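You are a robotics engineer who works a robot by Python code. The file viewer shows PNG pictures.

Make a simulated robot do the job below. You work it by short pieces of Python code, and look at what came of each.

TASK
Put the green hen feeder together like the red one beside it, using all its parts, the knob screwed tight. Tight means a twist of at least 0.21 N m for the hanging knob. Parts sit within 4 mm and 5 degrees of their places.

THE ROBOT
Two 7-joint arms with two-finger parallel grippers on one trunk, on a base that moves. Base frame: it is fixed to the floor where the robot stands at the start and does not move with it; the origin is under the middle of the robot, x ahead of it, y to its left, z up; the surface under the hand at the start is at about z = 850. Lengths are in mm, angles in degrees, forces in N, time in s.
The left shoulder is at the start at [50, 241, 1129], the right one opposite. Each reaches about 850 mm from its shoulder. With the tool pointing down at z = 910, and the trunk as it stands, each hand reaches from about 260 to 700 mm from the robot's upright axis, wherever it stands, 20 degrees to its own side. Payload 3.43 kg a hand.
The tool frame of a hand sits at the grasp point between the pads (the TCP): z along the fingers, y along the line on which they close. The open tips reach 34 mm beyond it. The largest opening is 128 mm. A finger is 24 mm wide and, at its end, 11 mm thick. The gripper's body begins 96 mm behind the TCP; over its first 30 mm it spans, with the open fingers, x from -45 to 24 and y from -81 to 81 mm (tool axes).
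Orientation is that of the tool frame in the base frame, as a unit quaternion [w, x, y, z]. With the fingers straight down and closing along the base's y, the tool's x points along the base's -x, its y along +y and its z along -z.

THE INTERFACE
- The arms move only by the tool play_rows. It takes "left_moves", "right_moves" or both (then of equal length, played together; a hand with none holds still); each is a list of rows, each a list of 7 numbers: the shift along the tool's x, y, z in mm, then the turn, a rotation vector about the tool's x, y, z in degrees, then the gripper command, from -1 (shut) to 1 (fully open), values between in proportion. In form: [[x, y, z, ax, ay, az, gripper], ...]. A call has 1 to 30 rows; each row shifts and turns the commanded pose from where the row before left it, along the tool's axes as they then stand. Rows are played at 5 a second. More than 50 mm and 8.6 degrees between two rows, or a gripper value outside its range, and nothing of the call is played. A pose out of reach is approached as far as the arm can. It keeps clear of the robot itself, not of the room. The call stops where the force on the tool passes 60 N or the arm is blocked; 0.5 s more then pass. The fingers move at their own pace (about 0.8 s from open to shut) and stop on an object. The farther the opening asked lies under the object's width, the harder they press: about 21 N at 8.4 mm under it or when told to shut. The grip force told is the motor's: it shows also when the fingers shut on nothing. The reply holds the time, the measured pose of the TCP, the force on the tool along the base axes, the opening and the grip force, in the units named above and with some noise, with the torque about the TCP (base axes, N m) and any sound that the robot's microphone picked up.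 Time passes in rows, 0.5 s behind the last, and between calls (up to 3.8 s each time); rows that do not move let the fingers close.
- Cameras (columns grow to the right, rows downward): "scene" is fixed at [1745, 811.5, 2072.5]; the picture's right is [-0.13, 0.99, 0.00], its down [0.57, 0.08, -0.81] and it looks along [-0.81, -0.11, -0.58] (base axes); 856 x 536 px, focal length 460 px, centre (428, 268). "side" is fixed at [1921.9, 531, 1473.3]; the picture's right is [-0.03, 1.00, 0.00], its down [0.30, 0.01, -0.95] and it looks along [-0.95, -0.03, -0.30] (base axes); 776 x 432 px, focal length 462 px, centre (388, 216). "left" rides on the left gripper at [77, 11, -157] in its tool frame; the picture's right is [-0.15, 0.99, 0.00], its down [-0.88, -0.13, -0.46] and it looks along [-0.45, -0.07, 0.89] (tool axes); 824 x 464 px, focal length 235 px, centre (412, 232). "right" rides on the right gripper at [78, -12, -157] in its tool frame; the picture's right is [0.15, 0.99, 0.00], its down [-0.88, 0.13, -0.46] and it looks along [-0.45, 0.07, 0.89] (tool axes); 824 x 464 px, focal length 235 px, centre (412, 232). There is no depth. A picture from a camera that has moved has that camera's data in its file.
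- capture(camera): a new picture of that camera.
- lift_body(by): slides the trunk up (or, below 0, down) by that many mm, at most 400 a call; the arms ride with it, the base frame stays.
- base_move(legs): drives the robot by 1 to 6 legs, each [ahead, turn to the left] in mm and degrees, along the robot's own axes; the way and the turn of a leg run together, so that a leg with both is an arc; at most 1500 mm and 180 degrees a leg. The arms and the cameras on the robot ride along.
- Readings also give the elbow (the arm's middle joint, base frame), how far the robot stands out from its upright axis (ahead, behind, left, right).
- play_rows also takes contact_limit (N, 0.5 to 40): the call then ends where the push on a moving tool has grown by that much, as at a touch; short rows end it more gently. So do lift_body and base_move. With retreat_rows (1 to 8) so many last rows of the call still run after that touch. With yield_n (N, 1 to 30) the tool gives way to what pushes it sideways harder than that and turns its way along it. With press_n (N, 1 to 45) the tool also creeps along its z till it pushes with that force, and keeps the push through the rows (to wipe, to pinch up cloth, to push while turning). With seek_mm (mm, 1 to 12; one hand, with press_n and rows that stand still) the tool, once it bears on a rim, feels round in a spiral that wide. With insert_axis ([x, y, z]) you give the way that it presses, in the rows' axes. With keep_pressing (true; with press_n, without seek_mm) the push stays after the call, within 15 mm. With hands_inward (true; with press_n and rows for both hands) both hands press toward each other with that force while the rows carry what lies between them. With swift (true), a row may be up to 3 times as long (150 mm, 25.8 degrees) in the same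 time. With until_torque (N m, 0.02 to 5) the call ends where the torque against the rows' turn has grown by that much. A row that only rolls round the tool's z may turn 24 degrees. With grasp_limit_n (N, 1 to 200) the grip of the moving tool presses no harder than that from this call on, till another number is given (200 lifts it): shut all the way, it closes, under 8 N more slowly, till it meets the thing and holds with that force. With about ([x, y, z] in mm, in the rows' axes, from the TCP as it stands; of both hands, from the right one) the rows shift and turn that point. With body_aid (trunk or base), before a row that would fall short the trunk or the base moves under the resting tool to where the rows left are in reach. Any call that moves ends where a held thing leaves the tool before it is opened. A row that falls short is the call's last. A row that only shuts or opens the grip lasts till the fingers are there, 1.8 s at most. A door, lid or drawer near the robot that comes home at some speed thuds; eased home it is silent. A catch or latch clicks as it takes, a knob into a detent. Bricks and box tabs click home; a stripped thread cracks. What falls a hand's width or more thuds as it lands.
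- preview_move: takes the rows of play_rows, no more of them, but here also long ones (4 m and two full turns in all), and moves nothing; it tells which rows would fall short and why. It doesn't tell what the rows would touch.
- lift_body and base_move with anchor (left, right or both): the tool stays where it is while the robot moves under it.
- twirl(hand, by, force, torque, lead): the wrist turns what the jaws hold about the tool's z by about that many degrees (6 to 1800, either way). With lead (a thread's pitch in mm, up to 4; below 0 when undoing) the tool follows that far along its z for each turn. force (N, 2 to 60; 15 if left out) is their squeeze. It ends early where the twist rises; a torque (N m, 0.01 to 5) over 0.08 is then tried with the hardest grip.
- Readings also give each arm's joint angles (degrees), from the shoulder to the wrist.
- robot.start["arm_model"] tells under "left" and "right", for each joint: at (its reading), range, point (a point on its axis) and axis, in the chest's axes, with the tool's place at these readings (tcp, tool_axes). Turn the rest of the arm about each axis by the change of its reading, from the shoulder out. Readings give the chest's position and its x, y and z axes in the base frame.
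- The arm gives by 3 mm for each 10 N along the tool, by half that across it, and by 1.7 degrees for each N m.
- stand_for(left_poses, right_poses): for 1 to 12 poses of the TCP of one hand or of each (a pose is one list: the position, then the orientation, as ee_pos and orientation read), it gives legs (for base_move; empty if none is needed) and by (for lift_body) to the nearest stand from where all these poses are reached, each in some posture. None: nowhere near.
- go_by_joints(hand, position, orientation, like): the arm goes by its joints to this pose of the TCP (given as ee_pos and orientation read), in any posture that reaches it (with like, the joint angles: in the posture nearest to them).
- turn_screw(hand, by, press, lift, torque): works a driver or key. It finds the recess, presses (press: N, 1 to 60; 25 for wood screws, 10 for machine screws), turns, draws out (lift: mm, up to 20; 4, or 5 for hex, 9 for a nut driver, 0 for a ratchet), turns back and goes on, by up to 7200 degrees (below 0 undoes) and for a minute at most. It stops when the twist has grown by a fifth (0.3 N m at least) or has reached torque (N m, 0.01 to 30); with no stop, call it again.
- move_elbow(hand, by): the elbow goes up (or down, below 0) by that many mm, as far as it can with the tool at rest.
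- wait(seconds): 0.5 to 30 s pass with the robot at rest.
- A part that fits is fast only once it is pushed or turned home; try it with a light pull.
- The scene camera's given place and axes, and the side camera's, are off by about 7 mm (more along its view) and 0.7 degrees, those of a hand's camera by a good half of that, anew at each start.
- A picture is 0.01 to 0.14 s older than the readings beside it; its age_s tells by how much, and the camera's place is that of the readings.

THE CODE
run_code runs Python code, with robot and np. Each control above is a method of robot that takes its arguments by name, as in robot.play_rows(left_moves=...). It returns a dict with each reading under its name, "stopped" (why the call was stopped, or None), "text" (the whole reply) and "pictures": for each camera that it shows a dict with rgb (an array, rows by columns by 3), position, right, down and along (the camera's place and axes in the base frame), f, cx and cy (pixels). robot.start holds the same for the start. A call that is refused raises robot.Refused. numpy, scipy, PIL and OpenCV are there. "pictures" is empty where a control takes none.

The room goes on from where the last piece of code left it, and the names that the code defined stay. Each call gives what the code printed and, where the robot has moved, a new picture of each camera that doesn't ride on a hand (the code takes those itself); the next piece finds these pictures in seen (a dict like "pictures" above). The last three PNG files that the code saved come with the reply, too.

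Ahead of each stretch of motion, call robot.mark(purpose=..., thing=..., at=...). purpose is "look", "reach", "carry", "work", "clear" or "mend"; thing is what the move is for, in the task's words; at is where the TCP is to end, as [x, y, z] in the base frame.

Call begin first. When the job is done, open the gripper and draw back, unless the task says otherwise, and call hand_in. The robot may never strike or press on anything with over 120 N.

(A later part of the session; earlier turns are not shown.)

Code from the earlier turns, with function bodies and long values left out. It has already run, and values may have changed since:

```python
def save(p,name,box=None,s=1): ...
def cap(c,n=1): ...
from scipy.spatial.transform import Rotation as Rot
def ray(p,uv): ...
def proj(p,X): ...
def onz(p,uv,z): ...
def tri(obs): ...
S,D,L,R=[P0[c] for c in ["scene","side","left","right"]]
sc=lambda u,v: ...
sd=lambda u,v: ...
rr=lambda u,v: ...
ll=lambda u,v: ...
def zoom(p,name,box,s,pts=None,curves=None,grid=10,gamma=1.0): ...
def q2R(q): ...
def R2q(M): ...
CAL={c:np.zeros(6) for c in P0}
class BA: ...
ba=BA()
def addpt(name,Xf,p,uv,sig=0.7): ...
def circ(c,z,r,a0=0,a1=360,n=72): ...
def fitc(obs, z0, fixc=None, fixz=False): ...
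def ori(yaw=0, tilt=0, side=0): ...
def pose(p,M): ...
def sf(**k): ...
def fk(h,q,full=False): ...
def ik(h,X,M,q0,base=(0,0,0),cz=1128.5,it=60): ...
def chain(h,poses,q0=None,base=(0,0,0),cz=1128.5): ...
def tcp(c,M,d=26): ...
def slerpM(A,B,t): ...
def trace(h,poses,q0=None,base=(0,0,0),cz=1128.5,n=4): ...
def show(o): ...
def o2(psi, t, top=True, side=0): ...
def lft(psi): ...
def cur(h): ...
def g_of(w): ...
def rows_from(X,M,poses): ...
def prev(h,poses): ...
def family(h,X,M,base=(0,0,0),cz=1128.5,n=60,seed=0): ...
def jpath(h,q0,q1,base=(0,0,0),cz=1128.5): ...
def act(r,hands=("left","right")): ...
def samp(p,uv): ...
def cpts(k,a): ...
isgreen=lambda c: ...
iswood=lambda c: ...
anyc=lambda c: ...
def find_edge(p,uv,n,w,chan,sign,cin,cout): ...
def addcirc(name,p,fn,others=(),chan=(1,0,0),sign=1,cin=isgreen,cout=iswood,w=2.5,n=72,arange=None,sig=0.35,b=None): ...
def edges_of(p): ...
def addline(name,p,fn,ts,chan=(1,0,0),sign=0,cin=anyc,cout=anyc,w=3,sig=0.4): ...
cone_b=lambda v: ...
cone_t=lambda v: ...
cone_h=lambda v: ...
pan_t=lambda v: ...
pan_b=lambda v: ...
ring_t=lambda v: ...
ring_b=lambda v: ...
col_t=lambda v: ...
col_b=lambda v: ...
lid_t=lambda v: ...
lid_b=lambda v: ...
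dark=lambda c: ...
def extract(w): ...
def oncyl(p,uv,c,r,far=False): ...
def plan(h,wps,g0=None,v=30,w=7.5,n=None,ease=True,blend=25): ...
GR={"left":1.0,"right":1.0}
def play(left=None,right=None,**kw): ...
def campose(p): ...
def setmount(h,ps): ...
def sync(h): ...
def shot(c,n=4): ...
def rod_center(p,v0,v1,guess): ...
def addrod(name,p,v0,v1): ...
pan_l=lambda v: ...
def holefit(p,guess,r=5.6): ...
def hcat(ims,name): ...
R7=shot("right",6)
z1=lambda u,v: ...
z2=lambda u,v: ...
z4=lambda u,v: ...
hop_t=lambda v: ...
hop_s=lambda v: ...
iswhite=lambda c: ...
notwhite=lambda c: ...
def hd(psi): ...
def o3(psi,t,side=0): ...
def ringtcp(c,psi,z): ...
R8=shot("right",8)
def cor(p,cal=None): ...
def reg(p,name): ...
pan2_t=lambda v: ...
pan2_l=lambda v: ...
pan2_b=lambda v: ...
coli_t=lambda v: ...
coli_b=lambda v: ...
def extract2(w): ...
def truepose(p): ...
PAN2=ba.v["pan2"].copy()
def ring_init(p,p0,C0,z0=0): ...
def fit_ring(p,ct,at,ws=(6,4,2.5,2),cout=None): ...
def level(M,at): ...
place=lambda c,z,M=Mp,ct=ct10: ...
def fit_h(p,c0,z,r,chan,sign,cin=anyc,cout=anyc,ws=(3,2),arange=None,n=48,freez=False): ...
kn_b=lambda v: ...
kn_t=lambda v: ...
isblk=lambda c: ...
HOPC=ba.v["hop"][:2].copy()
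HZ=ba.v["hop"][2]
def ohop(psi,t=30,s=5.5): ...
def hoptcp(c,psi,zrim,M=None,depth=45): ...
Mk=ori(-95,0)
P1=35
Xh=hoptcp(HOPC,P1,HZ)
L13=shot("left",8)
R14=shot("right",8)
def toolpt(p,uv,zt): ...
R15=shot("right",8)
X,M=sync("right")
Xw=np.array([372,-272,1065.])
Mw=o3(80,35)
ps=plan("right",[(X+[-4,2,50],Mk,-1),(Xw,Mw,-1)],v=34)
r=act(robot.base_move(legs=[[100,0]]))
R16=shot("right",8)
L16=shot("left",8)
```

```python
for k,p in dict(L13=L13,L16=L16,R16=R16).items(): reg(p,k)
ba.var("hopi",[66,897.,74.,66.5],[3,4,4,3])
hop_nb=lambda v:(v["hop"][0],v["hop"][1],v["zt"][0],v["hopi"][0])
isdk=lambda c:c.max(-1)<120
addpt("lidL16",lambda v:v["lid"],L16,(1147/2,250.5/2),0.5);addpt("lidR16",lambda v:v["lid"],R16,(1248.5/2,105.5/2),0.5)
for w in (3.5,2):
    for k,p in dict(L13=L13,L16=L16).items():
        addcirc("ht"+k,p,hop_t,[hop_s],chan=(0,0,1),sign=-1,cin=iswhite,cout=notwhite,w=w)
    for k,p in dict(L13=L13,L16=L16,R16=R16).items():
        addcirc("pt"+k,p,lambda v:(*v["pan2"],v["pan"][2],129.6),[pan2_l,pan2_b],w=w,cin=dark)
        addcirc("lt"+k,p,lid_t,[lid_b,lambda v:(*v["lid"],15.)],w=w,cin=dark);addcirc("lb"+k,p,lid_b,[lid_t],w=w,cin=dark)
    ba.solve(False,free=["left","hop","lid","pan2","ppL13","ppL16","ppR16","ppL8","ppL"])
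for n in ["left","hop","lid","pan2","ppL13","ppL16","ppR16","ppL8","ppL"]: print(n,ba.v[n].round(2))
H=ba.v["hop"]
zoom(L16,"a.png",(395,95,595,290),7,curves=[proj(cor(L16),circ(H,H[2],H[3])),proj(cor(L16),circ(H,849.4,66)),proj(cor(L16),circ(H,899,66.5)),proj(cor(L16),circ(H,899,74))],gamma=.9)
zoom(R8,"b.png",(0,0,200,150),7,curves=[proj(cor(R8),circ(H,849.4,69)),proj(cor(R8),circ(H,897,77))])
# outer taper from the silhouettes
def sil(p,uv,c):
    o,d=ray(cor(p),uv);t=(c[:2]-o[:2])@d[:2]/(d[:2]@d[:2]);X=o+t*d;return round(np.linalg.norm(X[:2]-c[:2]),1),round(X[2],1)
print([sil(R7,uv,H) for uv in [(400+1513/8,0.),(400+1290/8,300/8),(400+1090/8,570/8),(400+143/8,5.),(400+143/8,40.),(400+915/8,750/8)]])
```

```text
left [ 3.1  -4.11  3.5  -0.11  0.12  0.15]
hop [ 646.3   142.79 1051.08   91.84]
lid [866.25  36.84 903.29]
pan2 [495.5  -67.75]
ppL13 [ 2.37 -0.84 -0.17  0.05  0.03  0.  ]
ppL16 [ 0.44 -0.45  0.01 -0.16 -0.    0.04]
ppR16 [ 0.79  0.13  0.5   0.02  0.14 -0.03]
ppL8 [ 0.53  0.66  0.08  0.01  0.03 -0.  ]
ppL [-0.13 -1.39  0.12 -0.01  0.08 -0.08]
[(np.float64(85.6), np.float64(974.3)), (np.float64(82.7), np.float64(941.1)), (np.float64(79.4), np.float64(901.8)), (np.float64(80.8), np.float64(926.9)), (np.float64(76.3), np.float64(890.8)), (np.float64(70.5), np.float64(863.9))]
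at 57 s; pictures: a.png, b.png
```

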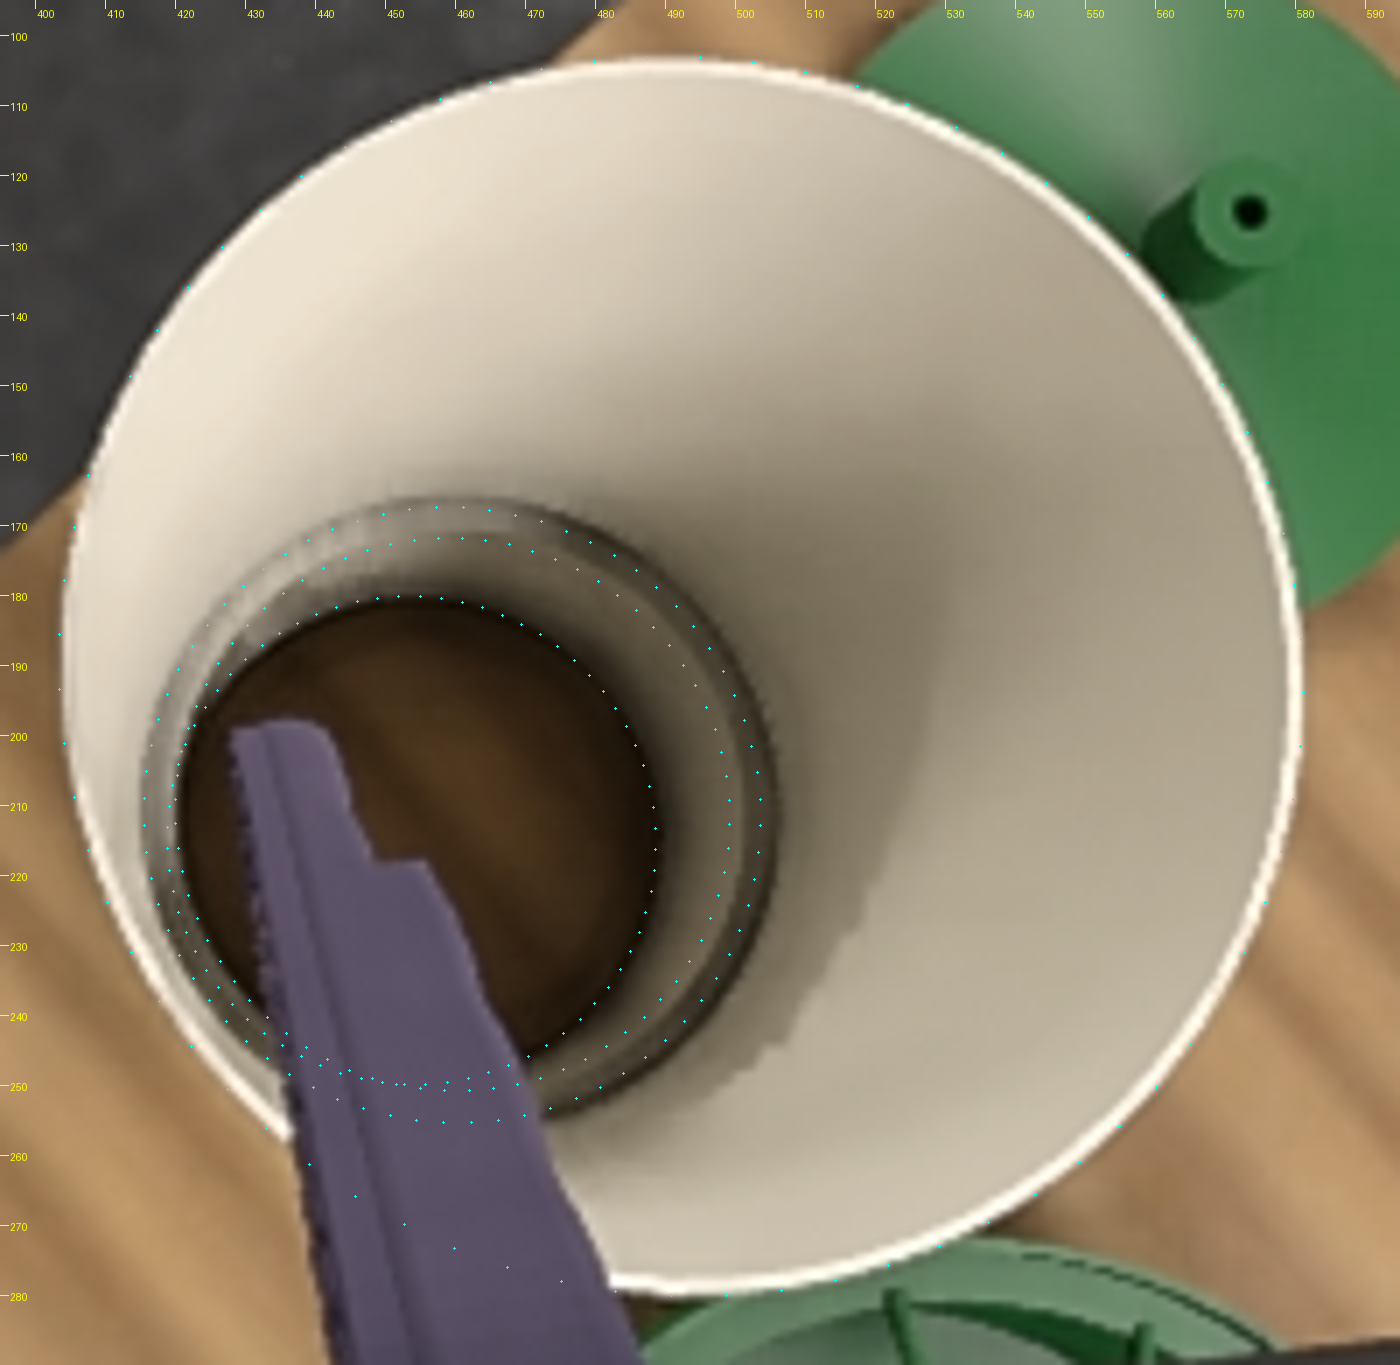

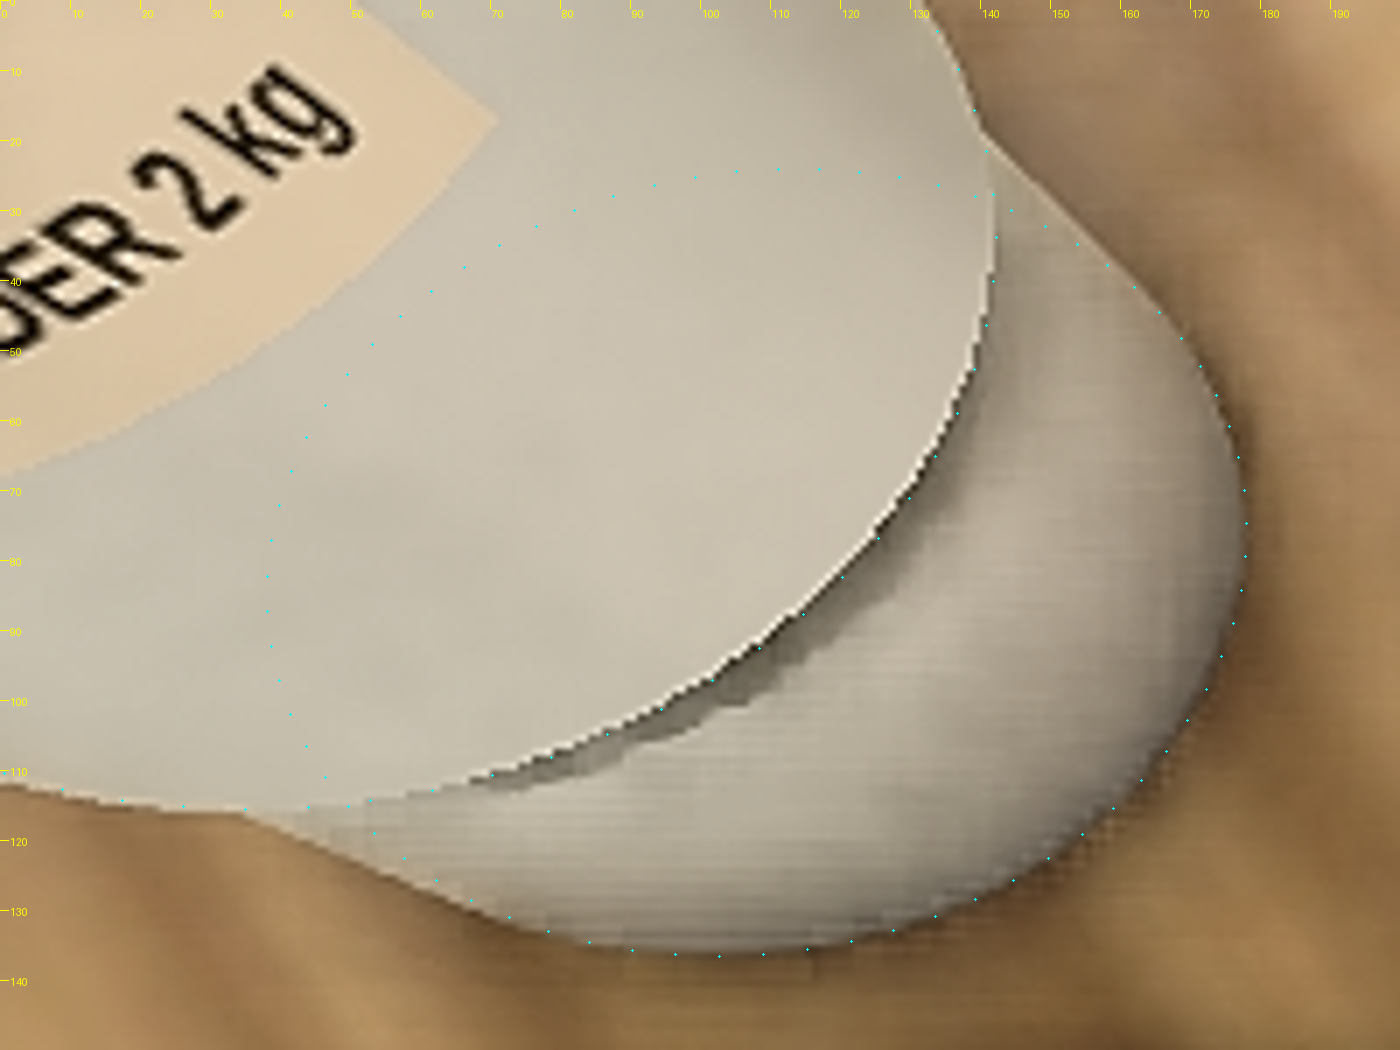

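```python
tl=np.array([toolpt(L,uv,34.5) for uv in [(330.7,213.3),(338.7,237.3),(483.3,191.5),(483.8,217.5)]]);print(tl.round(2))
FL=np.r_[tl.mean(0)[:2],0];print("finger centre in camera-derived tool frame",FL)
HOPC=ba.v["hop"][:2].copy();HZ=ba.v["hop"][2]
def ohop(psi,t=30,s=5.0): return Rot.from_rotvec(-np.radians(s)*hd(psi)).as_matrix()@o3(psi,t)
def hoptcp(c,psi,zrim,M=None,depth=45):
    M=ohop(psi) if M is None else M
    corner=np.r_[c[:2],zrim-depth]+lft(psi)*(88.8-depth*np.tan(np.radians(5.0)))+hd(psi)*2.6
    return corner-M@(np.array([-12,0,34.])+FL)
Mh=ohop(P1);Xh=hoptcp(HOPC,P1,HZ)-(truepose(L16)[0]-campose(L16)[0]);print(Xh)
X,M=sync("left")
ps=plan("left",[(Xh-Mh[:,2]*45+[0,0,6],Mh,g_of(32)),(Xh,Mh,g_of(24))],v=20)
r=play(left=ps)
L17=shot("left",6);X,M=campose(L17);print(X,Xh)
hf=fit_h(L17,HOPC,HZ,91.8,(0,0,1),-1,cin=iswhite,cout=notwhite,n=72);print(hf)
print("wanted tcp by this view",hoptcp(hf[0],P1,HZ))
zoom(L17,"a.png",(330,50,700,350),4,curves=[proj(cor(L17),circ(HOPC,HZ,91.8)),proj(cor(L17),circ(HOPC,849.4,66.5))],gamma=.9)
```

```text
[[ 12.4  -65.08  34.5 ]
 [-11.51 -65.09  34.5 ]
 [ 12.23  65.9   34.5 ]
 [-11.59  66.07  34.5 ]]
finger centre in camera-derived tool frame [0.38399469 0.45104069 0.        ]
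[ 591.60829995  213.6350552  1041.15873003]
t 59.1 stopped: None
  left [593.0, 212.3, 1042.8] [-0.036, 0.917, 0.3, 0.259] F [-0.2, 0.9, -0.2] T [-0.03, 0.0, 0.01] w 24.0 gf 0.0 q [128.9, 39.7, -113.8, 114.2, -92.5, 83.6, 106.3]
  > left joints allow a turn about the tool's z of: [270.0, -60.0]
[ 593.49440958  214.48073729 1041.75684261] [ 591.60829995  213.6350552  1041.15873003]
(array([ 647.67,  144.34, 1051.08,   91.64]), 51)
wanted tcp by this view [ 593.41922749  214.25114759 1041.15673957]
at 59 s; pictures: scene, side, a.png
```

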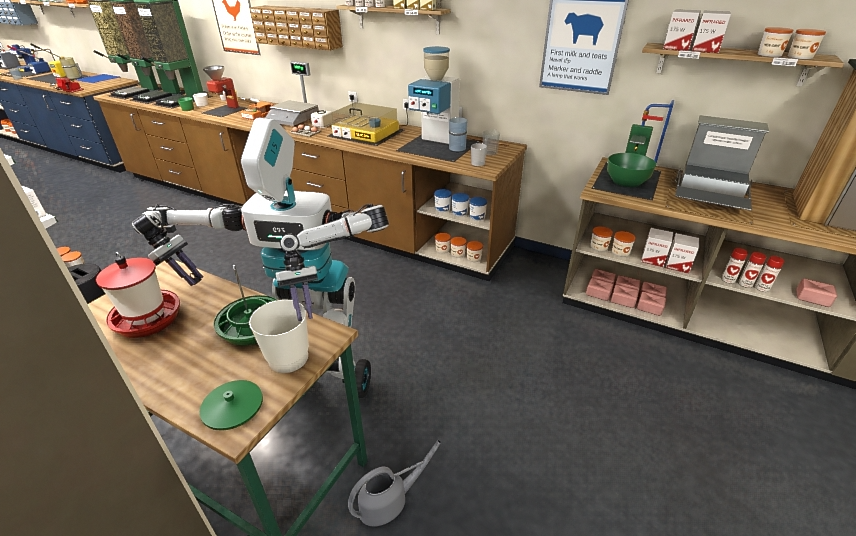

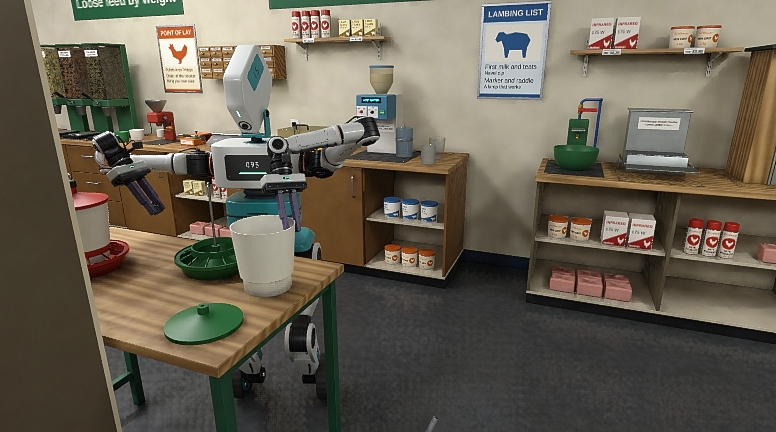

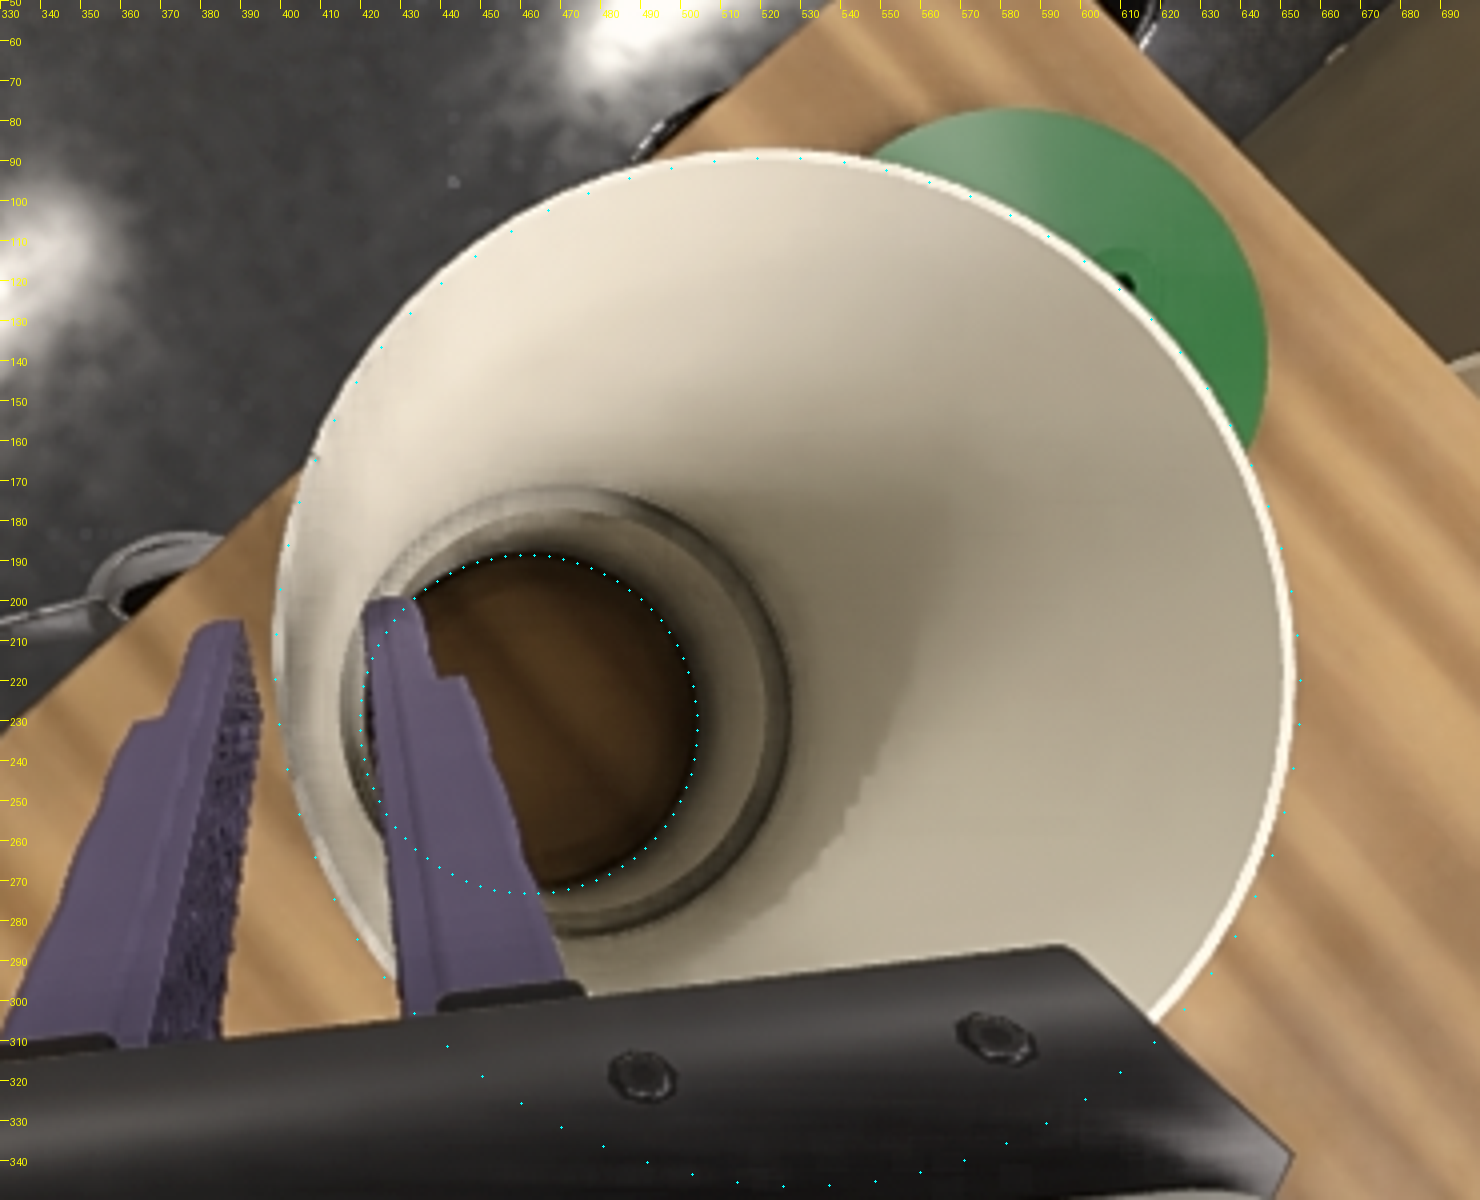

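```python
r=act(robot.play_rows(left_moves=[[0,0,0,0,0,0,g_of(14)],[0,0,0,0,0,0,-1]]),["left"]);GR["left"]=-1
L18=shot("left",6)
def fit_hop(p,ct,at,ws=(5,3,2)):
    X,M=campose(p);b=BA();b.v.update({k:v for k,v in ba.v.items() if k in CAL});b.var("c",X+M@ct,[8,8,8]);b.var("t",(M@at)[:2],[.1,.1])
    def cir(z,r):
        def f(v):
            n=np.r_[v["t"],np.sqrt(1-(v["t"]**2).sum())];A=np.cross([0,1,0],n);A/=np.linalg.norm(A);return (v["c"]+n*z,A*r,np.cross(n,A)*r)
        return f
    notpurple=lambda c:c[...,2]<1.05*c[...,1]
    for w in ws:
        ns=[addcirc("h1",p,cir(201.7,91.7),chan=(0,0,1),sign=-1,cin=iswhite,cout=lambda c:notwhite(c)&notpurple(c),w=w,b=b),
        addcirc("h2",p,cir(0,66.5),chan=(1,0,1),sign=1,cin=notpurple,cout=notpurple,w=w,b=b)]
        b.solve(False,free=["c","t"])
    print(ns,b.v["c"].round(1),np.degrees(b.v["t"]).round(2),b.sd["c"].round(2),np.degrees(b.sd["t"]).round(2))
    n=np.r_[b.v["t"],np.sqrt(1-(b.v["t"]**2).sum())]
    return M.T@(b.v["c"]-X),M.T@n
def hcirc(c,n,z,r,k=72):
    A=np.cross([0,1,0],n);A/=np.linalg.norm(A);a=np.radians(np.arange(0,360,360/k));return c+n*z+np.outer(np.cos(a),A*r)+np.outer(np.sin(a),np.cross(n,A)*r)
X,M=campose(L18);hc0=M.T@(np.r_[hf[0][:2],849.4]-X);ha0=M.T@np.array([0,0,1.])
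hc18,ha18=fit_hop(L18,hc0,ha0);print(hc18,ha18)
hplace=lambda c,z,M,hc=hc18:np.r_[c[:2],z]-M@hc
robot.mark(purpose="carry",thing="white hopper",at=[float(a) for a in hplace(PAN2,881,ohop(-55))])
C0=X+M@hc18
wps=[(X+[0,0,35],Mh,-1)]
for u in (.25,.5,.75,1):
    Mu=ohop(35-72*u);wps.append((hplace(C0[:2]+(np.array([590,62])-C0[:2])*u**2,885+(1165-885)*u,Mu),Mu,-1))
ps=plan("left",wps,v=28,w=6.5,blend=15);print(len(ps))
pv=robot.preview_move(left_moves=rows_from(X,M,ps))["text"];print(pv)
if "every row" in pv:
    r=play(left=ps)
    L19=shot("left",8);S19=shot("scene",6);D19=shot("side",6)
    hc19,ha19=fit_hop(L19,hc18,ha18);print(hc19,ha19)
    X,M=campose(L19);c_,n_=X+M@hc19,M@ha19
    cs=[hcirc(c_,n_,201.7,91.7),hcirc(c_,n_,0,66.5),hcirc(c_,n_,47.6,77.5)]
    zoom(L19,"a.png",(330,50,700,350),4,curves=[proj(cor(L19),k) for k in cs[:2]],gamma=.9)
    ims=[]
    for p in (S19,D19):
        c=cor(p);u=proj(c,c_+n_*100).round().astype(int)
        ims.append(zoom(p,None,(u[0]-55,u[1]-65,u[0]+55,u[1]+65),7,curves=[proj(c,k) for k in (cs[0],hcirc(c_,n_,0,69),cs[2])]))
    hcat(ims,"b.png")
```

```text
t 60.1 stopped: None
  left [592.8, 212.3, 1042.8] [-0.036, 0.918, 0.299, 0.259] F [-0.1, -0.2, 0.1] T [-0.04, -0.05, 0.0] w 5.9 gf 21.3 q [128.9, 39.8, -113.8, 114.3, -92.6, 83.6, 106.3]
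  > left joints allow a turn about the tool's z of: [270.0, -60.0]
[45, 51] [648.6 142.5 849. ] [0.06 0.39] [0.28 0.3  0.25] [0.14 0.11]
[-96.17876611  73.18279828 175.41879461] [ 0.50182943  0.08378568 -0.86089906]
15
every row is in reach
t 63.5 stopped: None
  left [639.8, 136.1, 1358.3] [0.12, 0.919, -0.294, 0.234] F [0.5, 0.8, -1.0] T [0.11, -0.1, 0.0] w 5.9 gf 21.0 q [135.8, 16.2, -87.3, 37.1, -63.4, 103.8, -2.0]
  > left joints allow a turn about the tool's z of: [170.0, -180.0]
[43, 36] [ 594.2   62.8 1165.5] [-1.04 -0.27] [0.36 0.4  0.27] [0.14 0.17]
[-94.87796681  70.66679815 175.0431938 ] [ 0.49286716  0.09582774 -0.86481155]
at 64 s; pictures: scene, side, a.png, b.png
```

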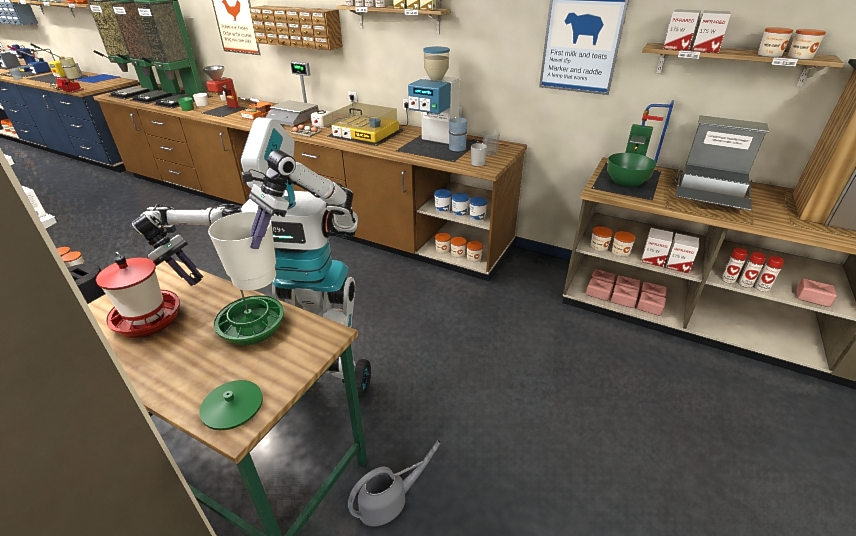

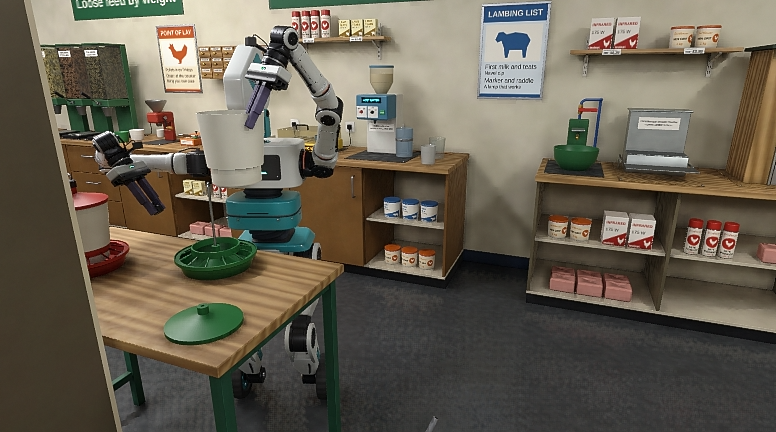

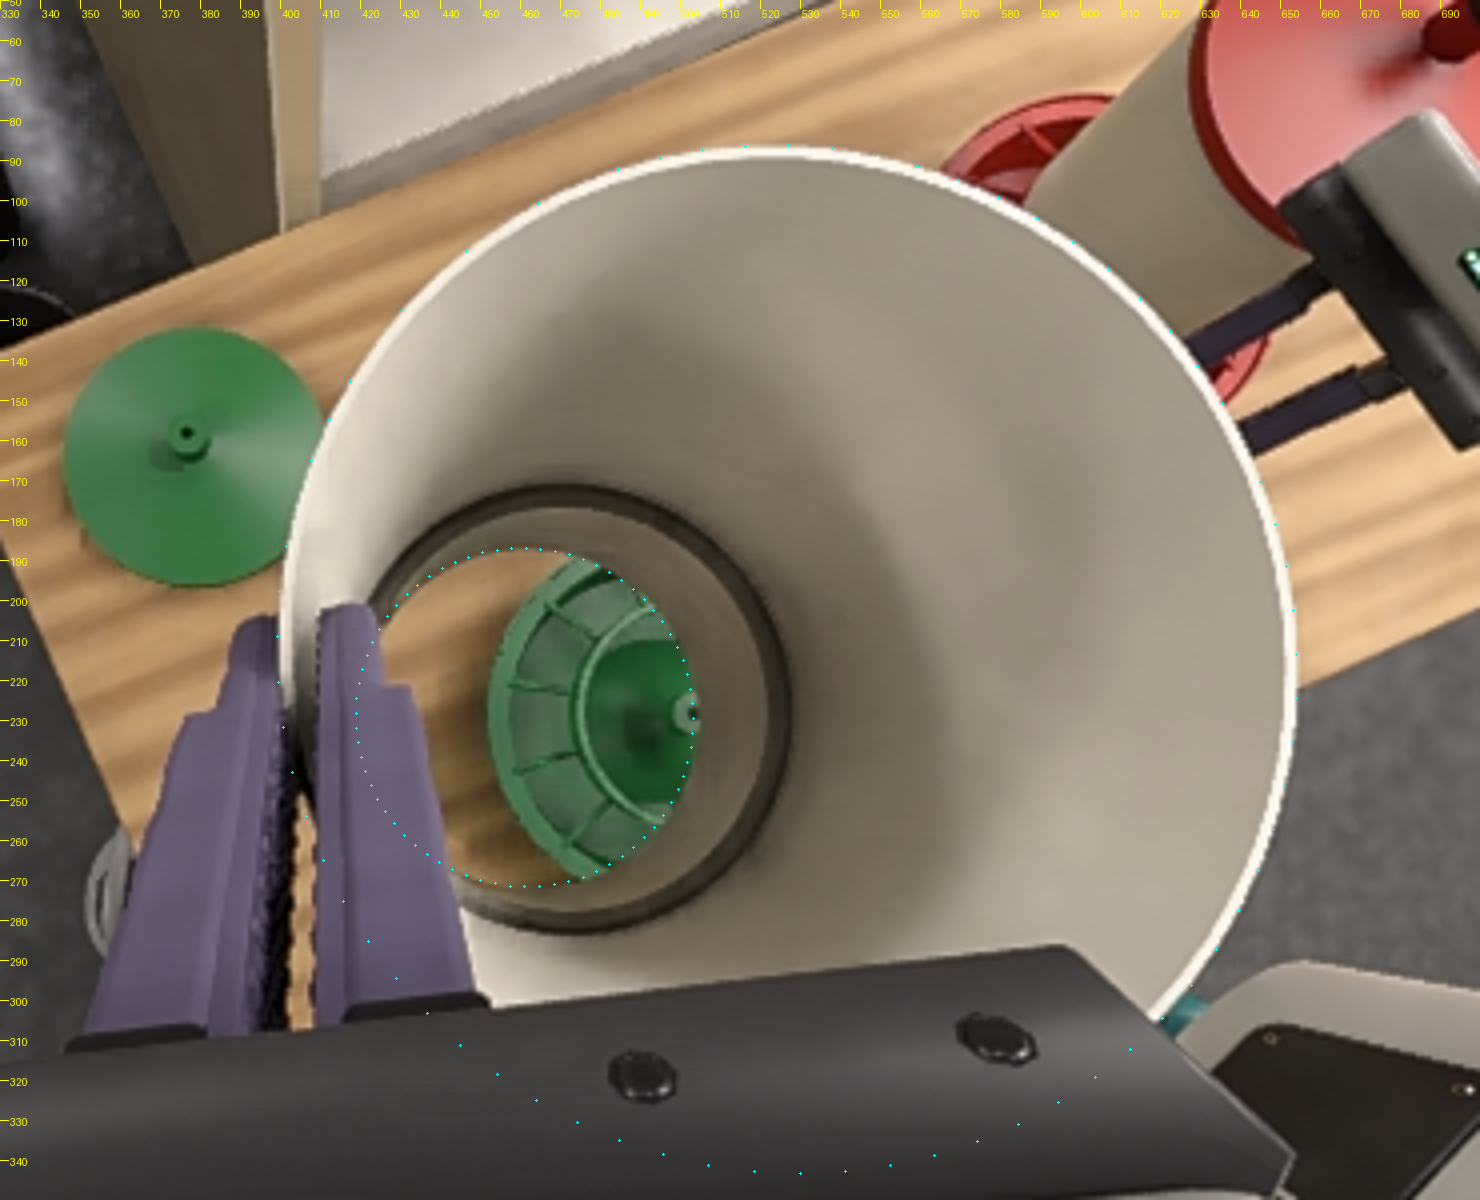

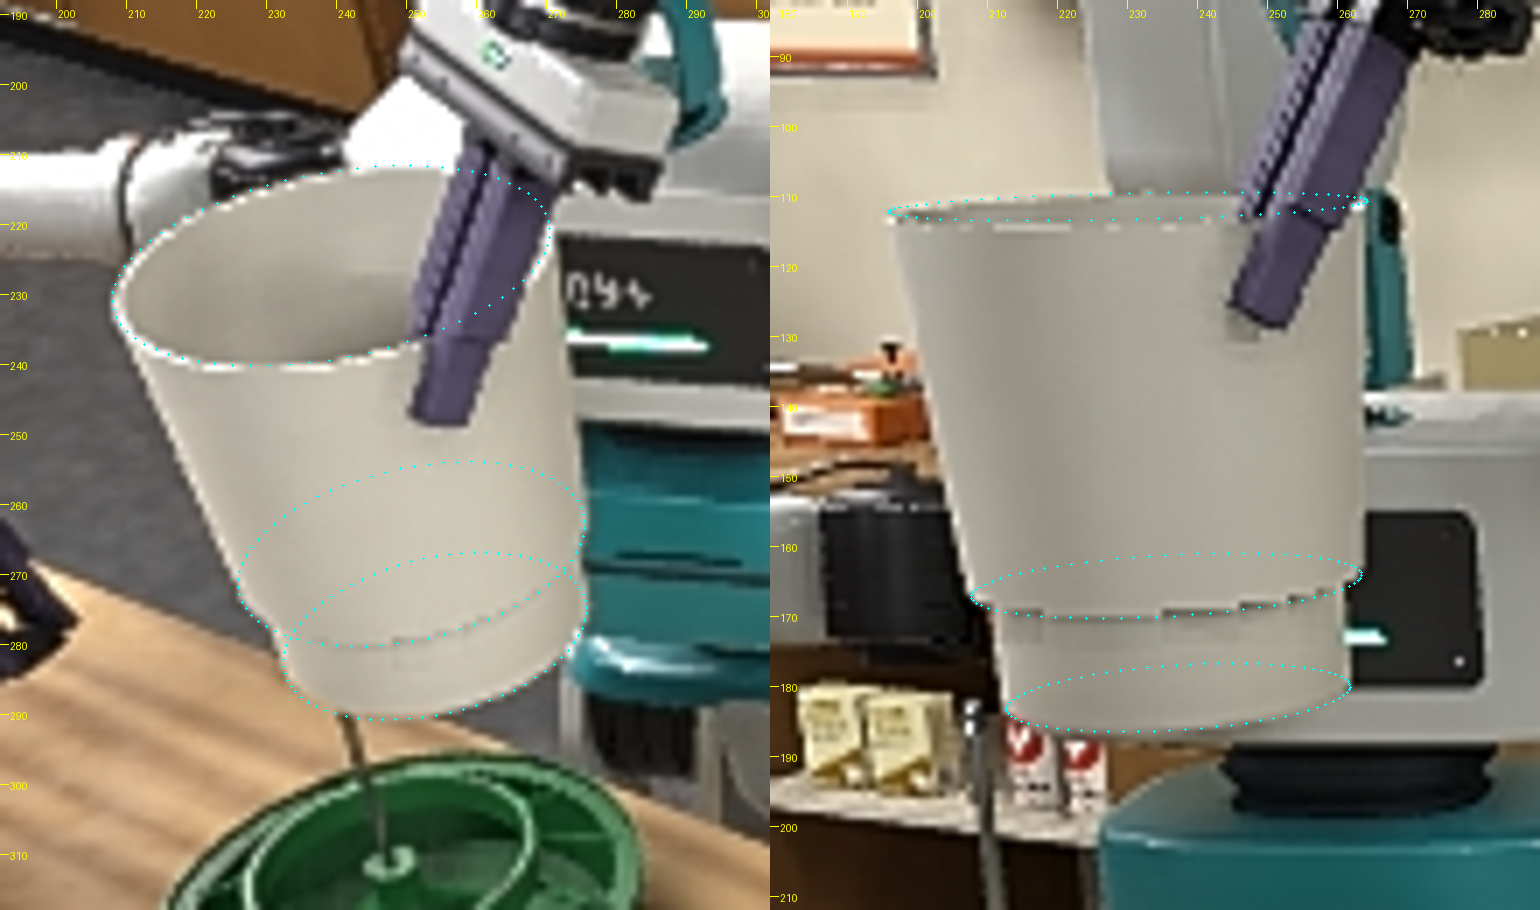

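```python
ha=(ha0+ha18)/2;ha/=np.linalg.norm(ha);hc=(hc18*2+hc0)/3;print(hc0,hc18,hc)
PAN2=ba.v["pan2"].copy()
Mh2=level(ohop(-55),ha)
X,M=sync("left")
wps=[(hplace(PAN2,1166,Mh2,hc),Mh2,-1),(hplace(PAN2,1080,Mh2,hc),Mh2,-1),(hplace(PAN2,943,Mh2,hc),Mh2,-1)]
ps=plan("left",wps,v=27,blend=15)
print(len(ps),[ (p[0]+p[1]@hc).round().tolist() for p in ps])
pv=robot.preview_move(left_moves=rows_from(X,M,ps))["text"];print(pv)
if "every row" in pv:
    r=play(left=ps)
    L20=shot("left",8);R20=shot("right",8);S20=shot("scene",6);D20=shot("side",6)
    X,M=campose(L20);c_,n_=X+M@hc,M@ha;print(c_,n_,np.array(r["left_ee_pos"])+M@hc)
    zoom(L20,"a.png",(400,160,560,300),8,curves=[proj(cor(L20),hcirc(c_,n_,0,66.5)),proj(cor(L20),circ(PAN2,923.3,13,n=24)),proj(cor(L20),circ(PAN2,852.8,60.2,n=36))],gamma=.7)
    zoom(R20,"b.png",(320,20,510,200),7,curves=[proj(cor(R20),hcirc(c_,n_,0,69)),proj(cor(R20),circ(PAN2,928.8,71.6))],gamma=.7)
    ims=[]
    for p in (S20,D20):
        c=cor(p);u=proj(c,c_).round().astype(int)
        ims.append(zoom(p,None,(u[0]-40,u[1]-30,u[0]+40,u[1]+30),10,curves=[proj(c,k) for k in (hcirc(c_,n_,0,69),circ(PAN2,928.8,75.6))]))
    hcat(ims,"c.png")
```

```text
[-95.62916635  71.18573313 175.10797093] [-96.17876611  73.18279828 175.41879461] [-95.99556619  72.5171099  175.31518672]
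16 [[584.0, 51.0, 1165.0], [568.0, 30.0, 1165.0], [553.0, 9.0, 1165.0], [537.0, -12.0, 1165.0], [522.0, -33.0, 1166.0], [506.0, -53.0, 1166.0], [496.0, -67.0, 1157.0], [495.0, -68.0, 1132.0], [495.0, -68.0, 1105.0], [495.0, -68.0, 1078.0], [495.0, -68.0, 1051.0], [495.0, -68.0, 1025.0], [495.0, -68.0, 998.0], [495.0, -68.0, 971.0], [495.0, -68.0, 952.0], [495.0, -68.0, 943.0]]
every row is in reach
t 67.2 stopped: None
  left [563.0, -15.7, 1138.2] [0.158, 0.861, -0.436, 0.208] F [-0.9, 0.8, -2.3] T [0.12, -0.1, -0.01] w 5.9 gf 21.4 q [119.8, 26.6, -89.6, 94.5, -65.5, 71.1, 17.2]
  > left joints allow a turn about the tool's z of: [190.0, -200.0]
[495.25432511 -70.44236544 943.18658357] [0.00320892 0.00162764 0.99999353] [491.88384904 -71.34150444 945.70114103]
at 67 s; pictures: scene, side, a.png, b.png, c.png
```

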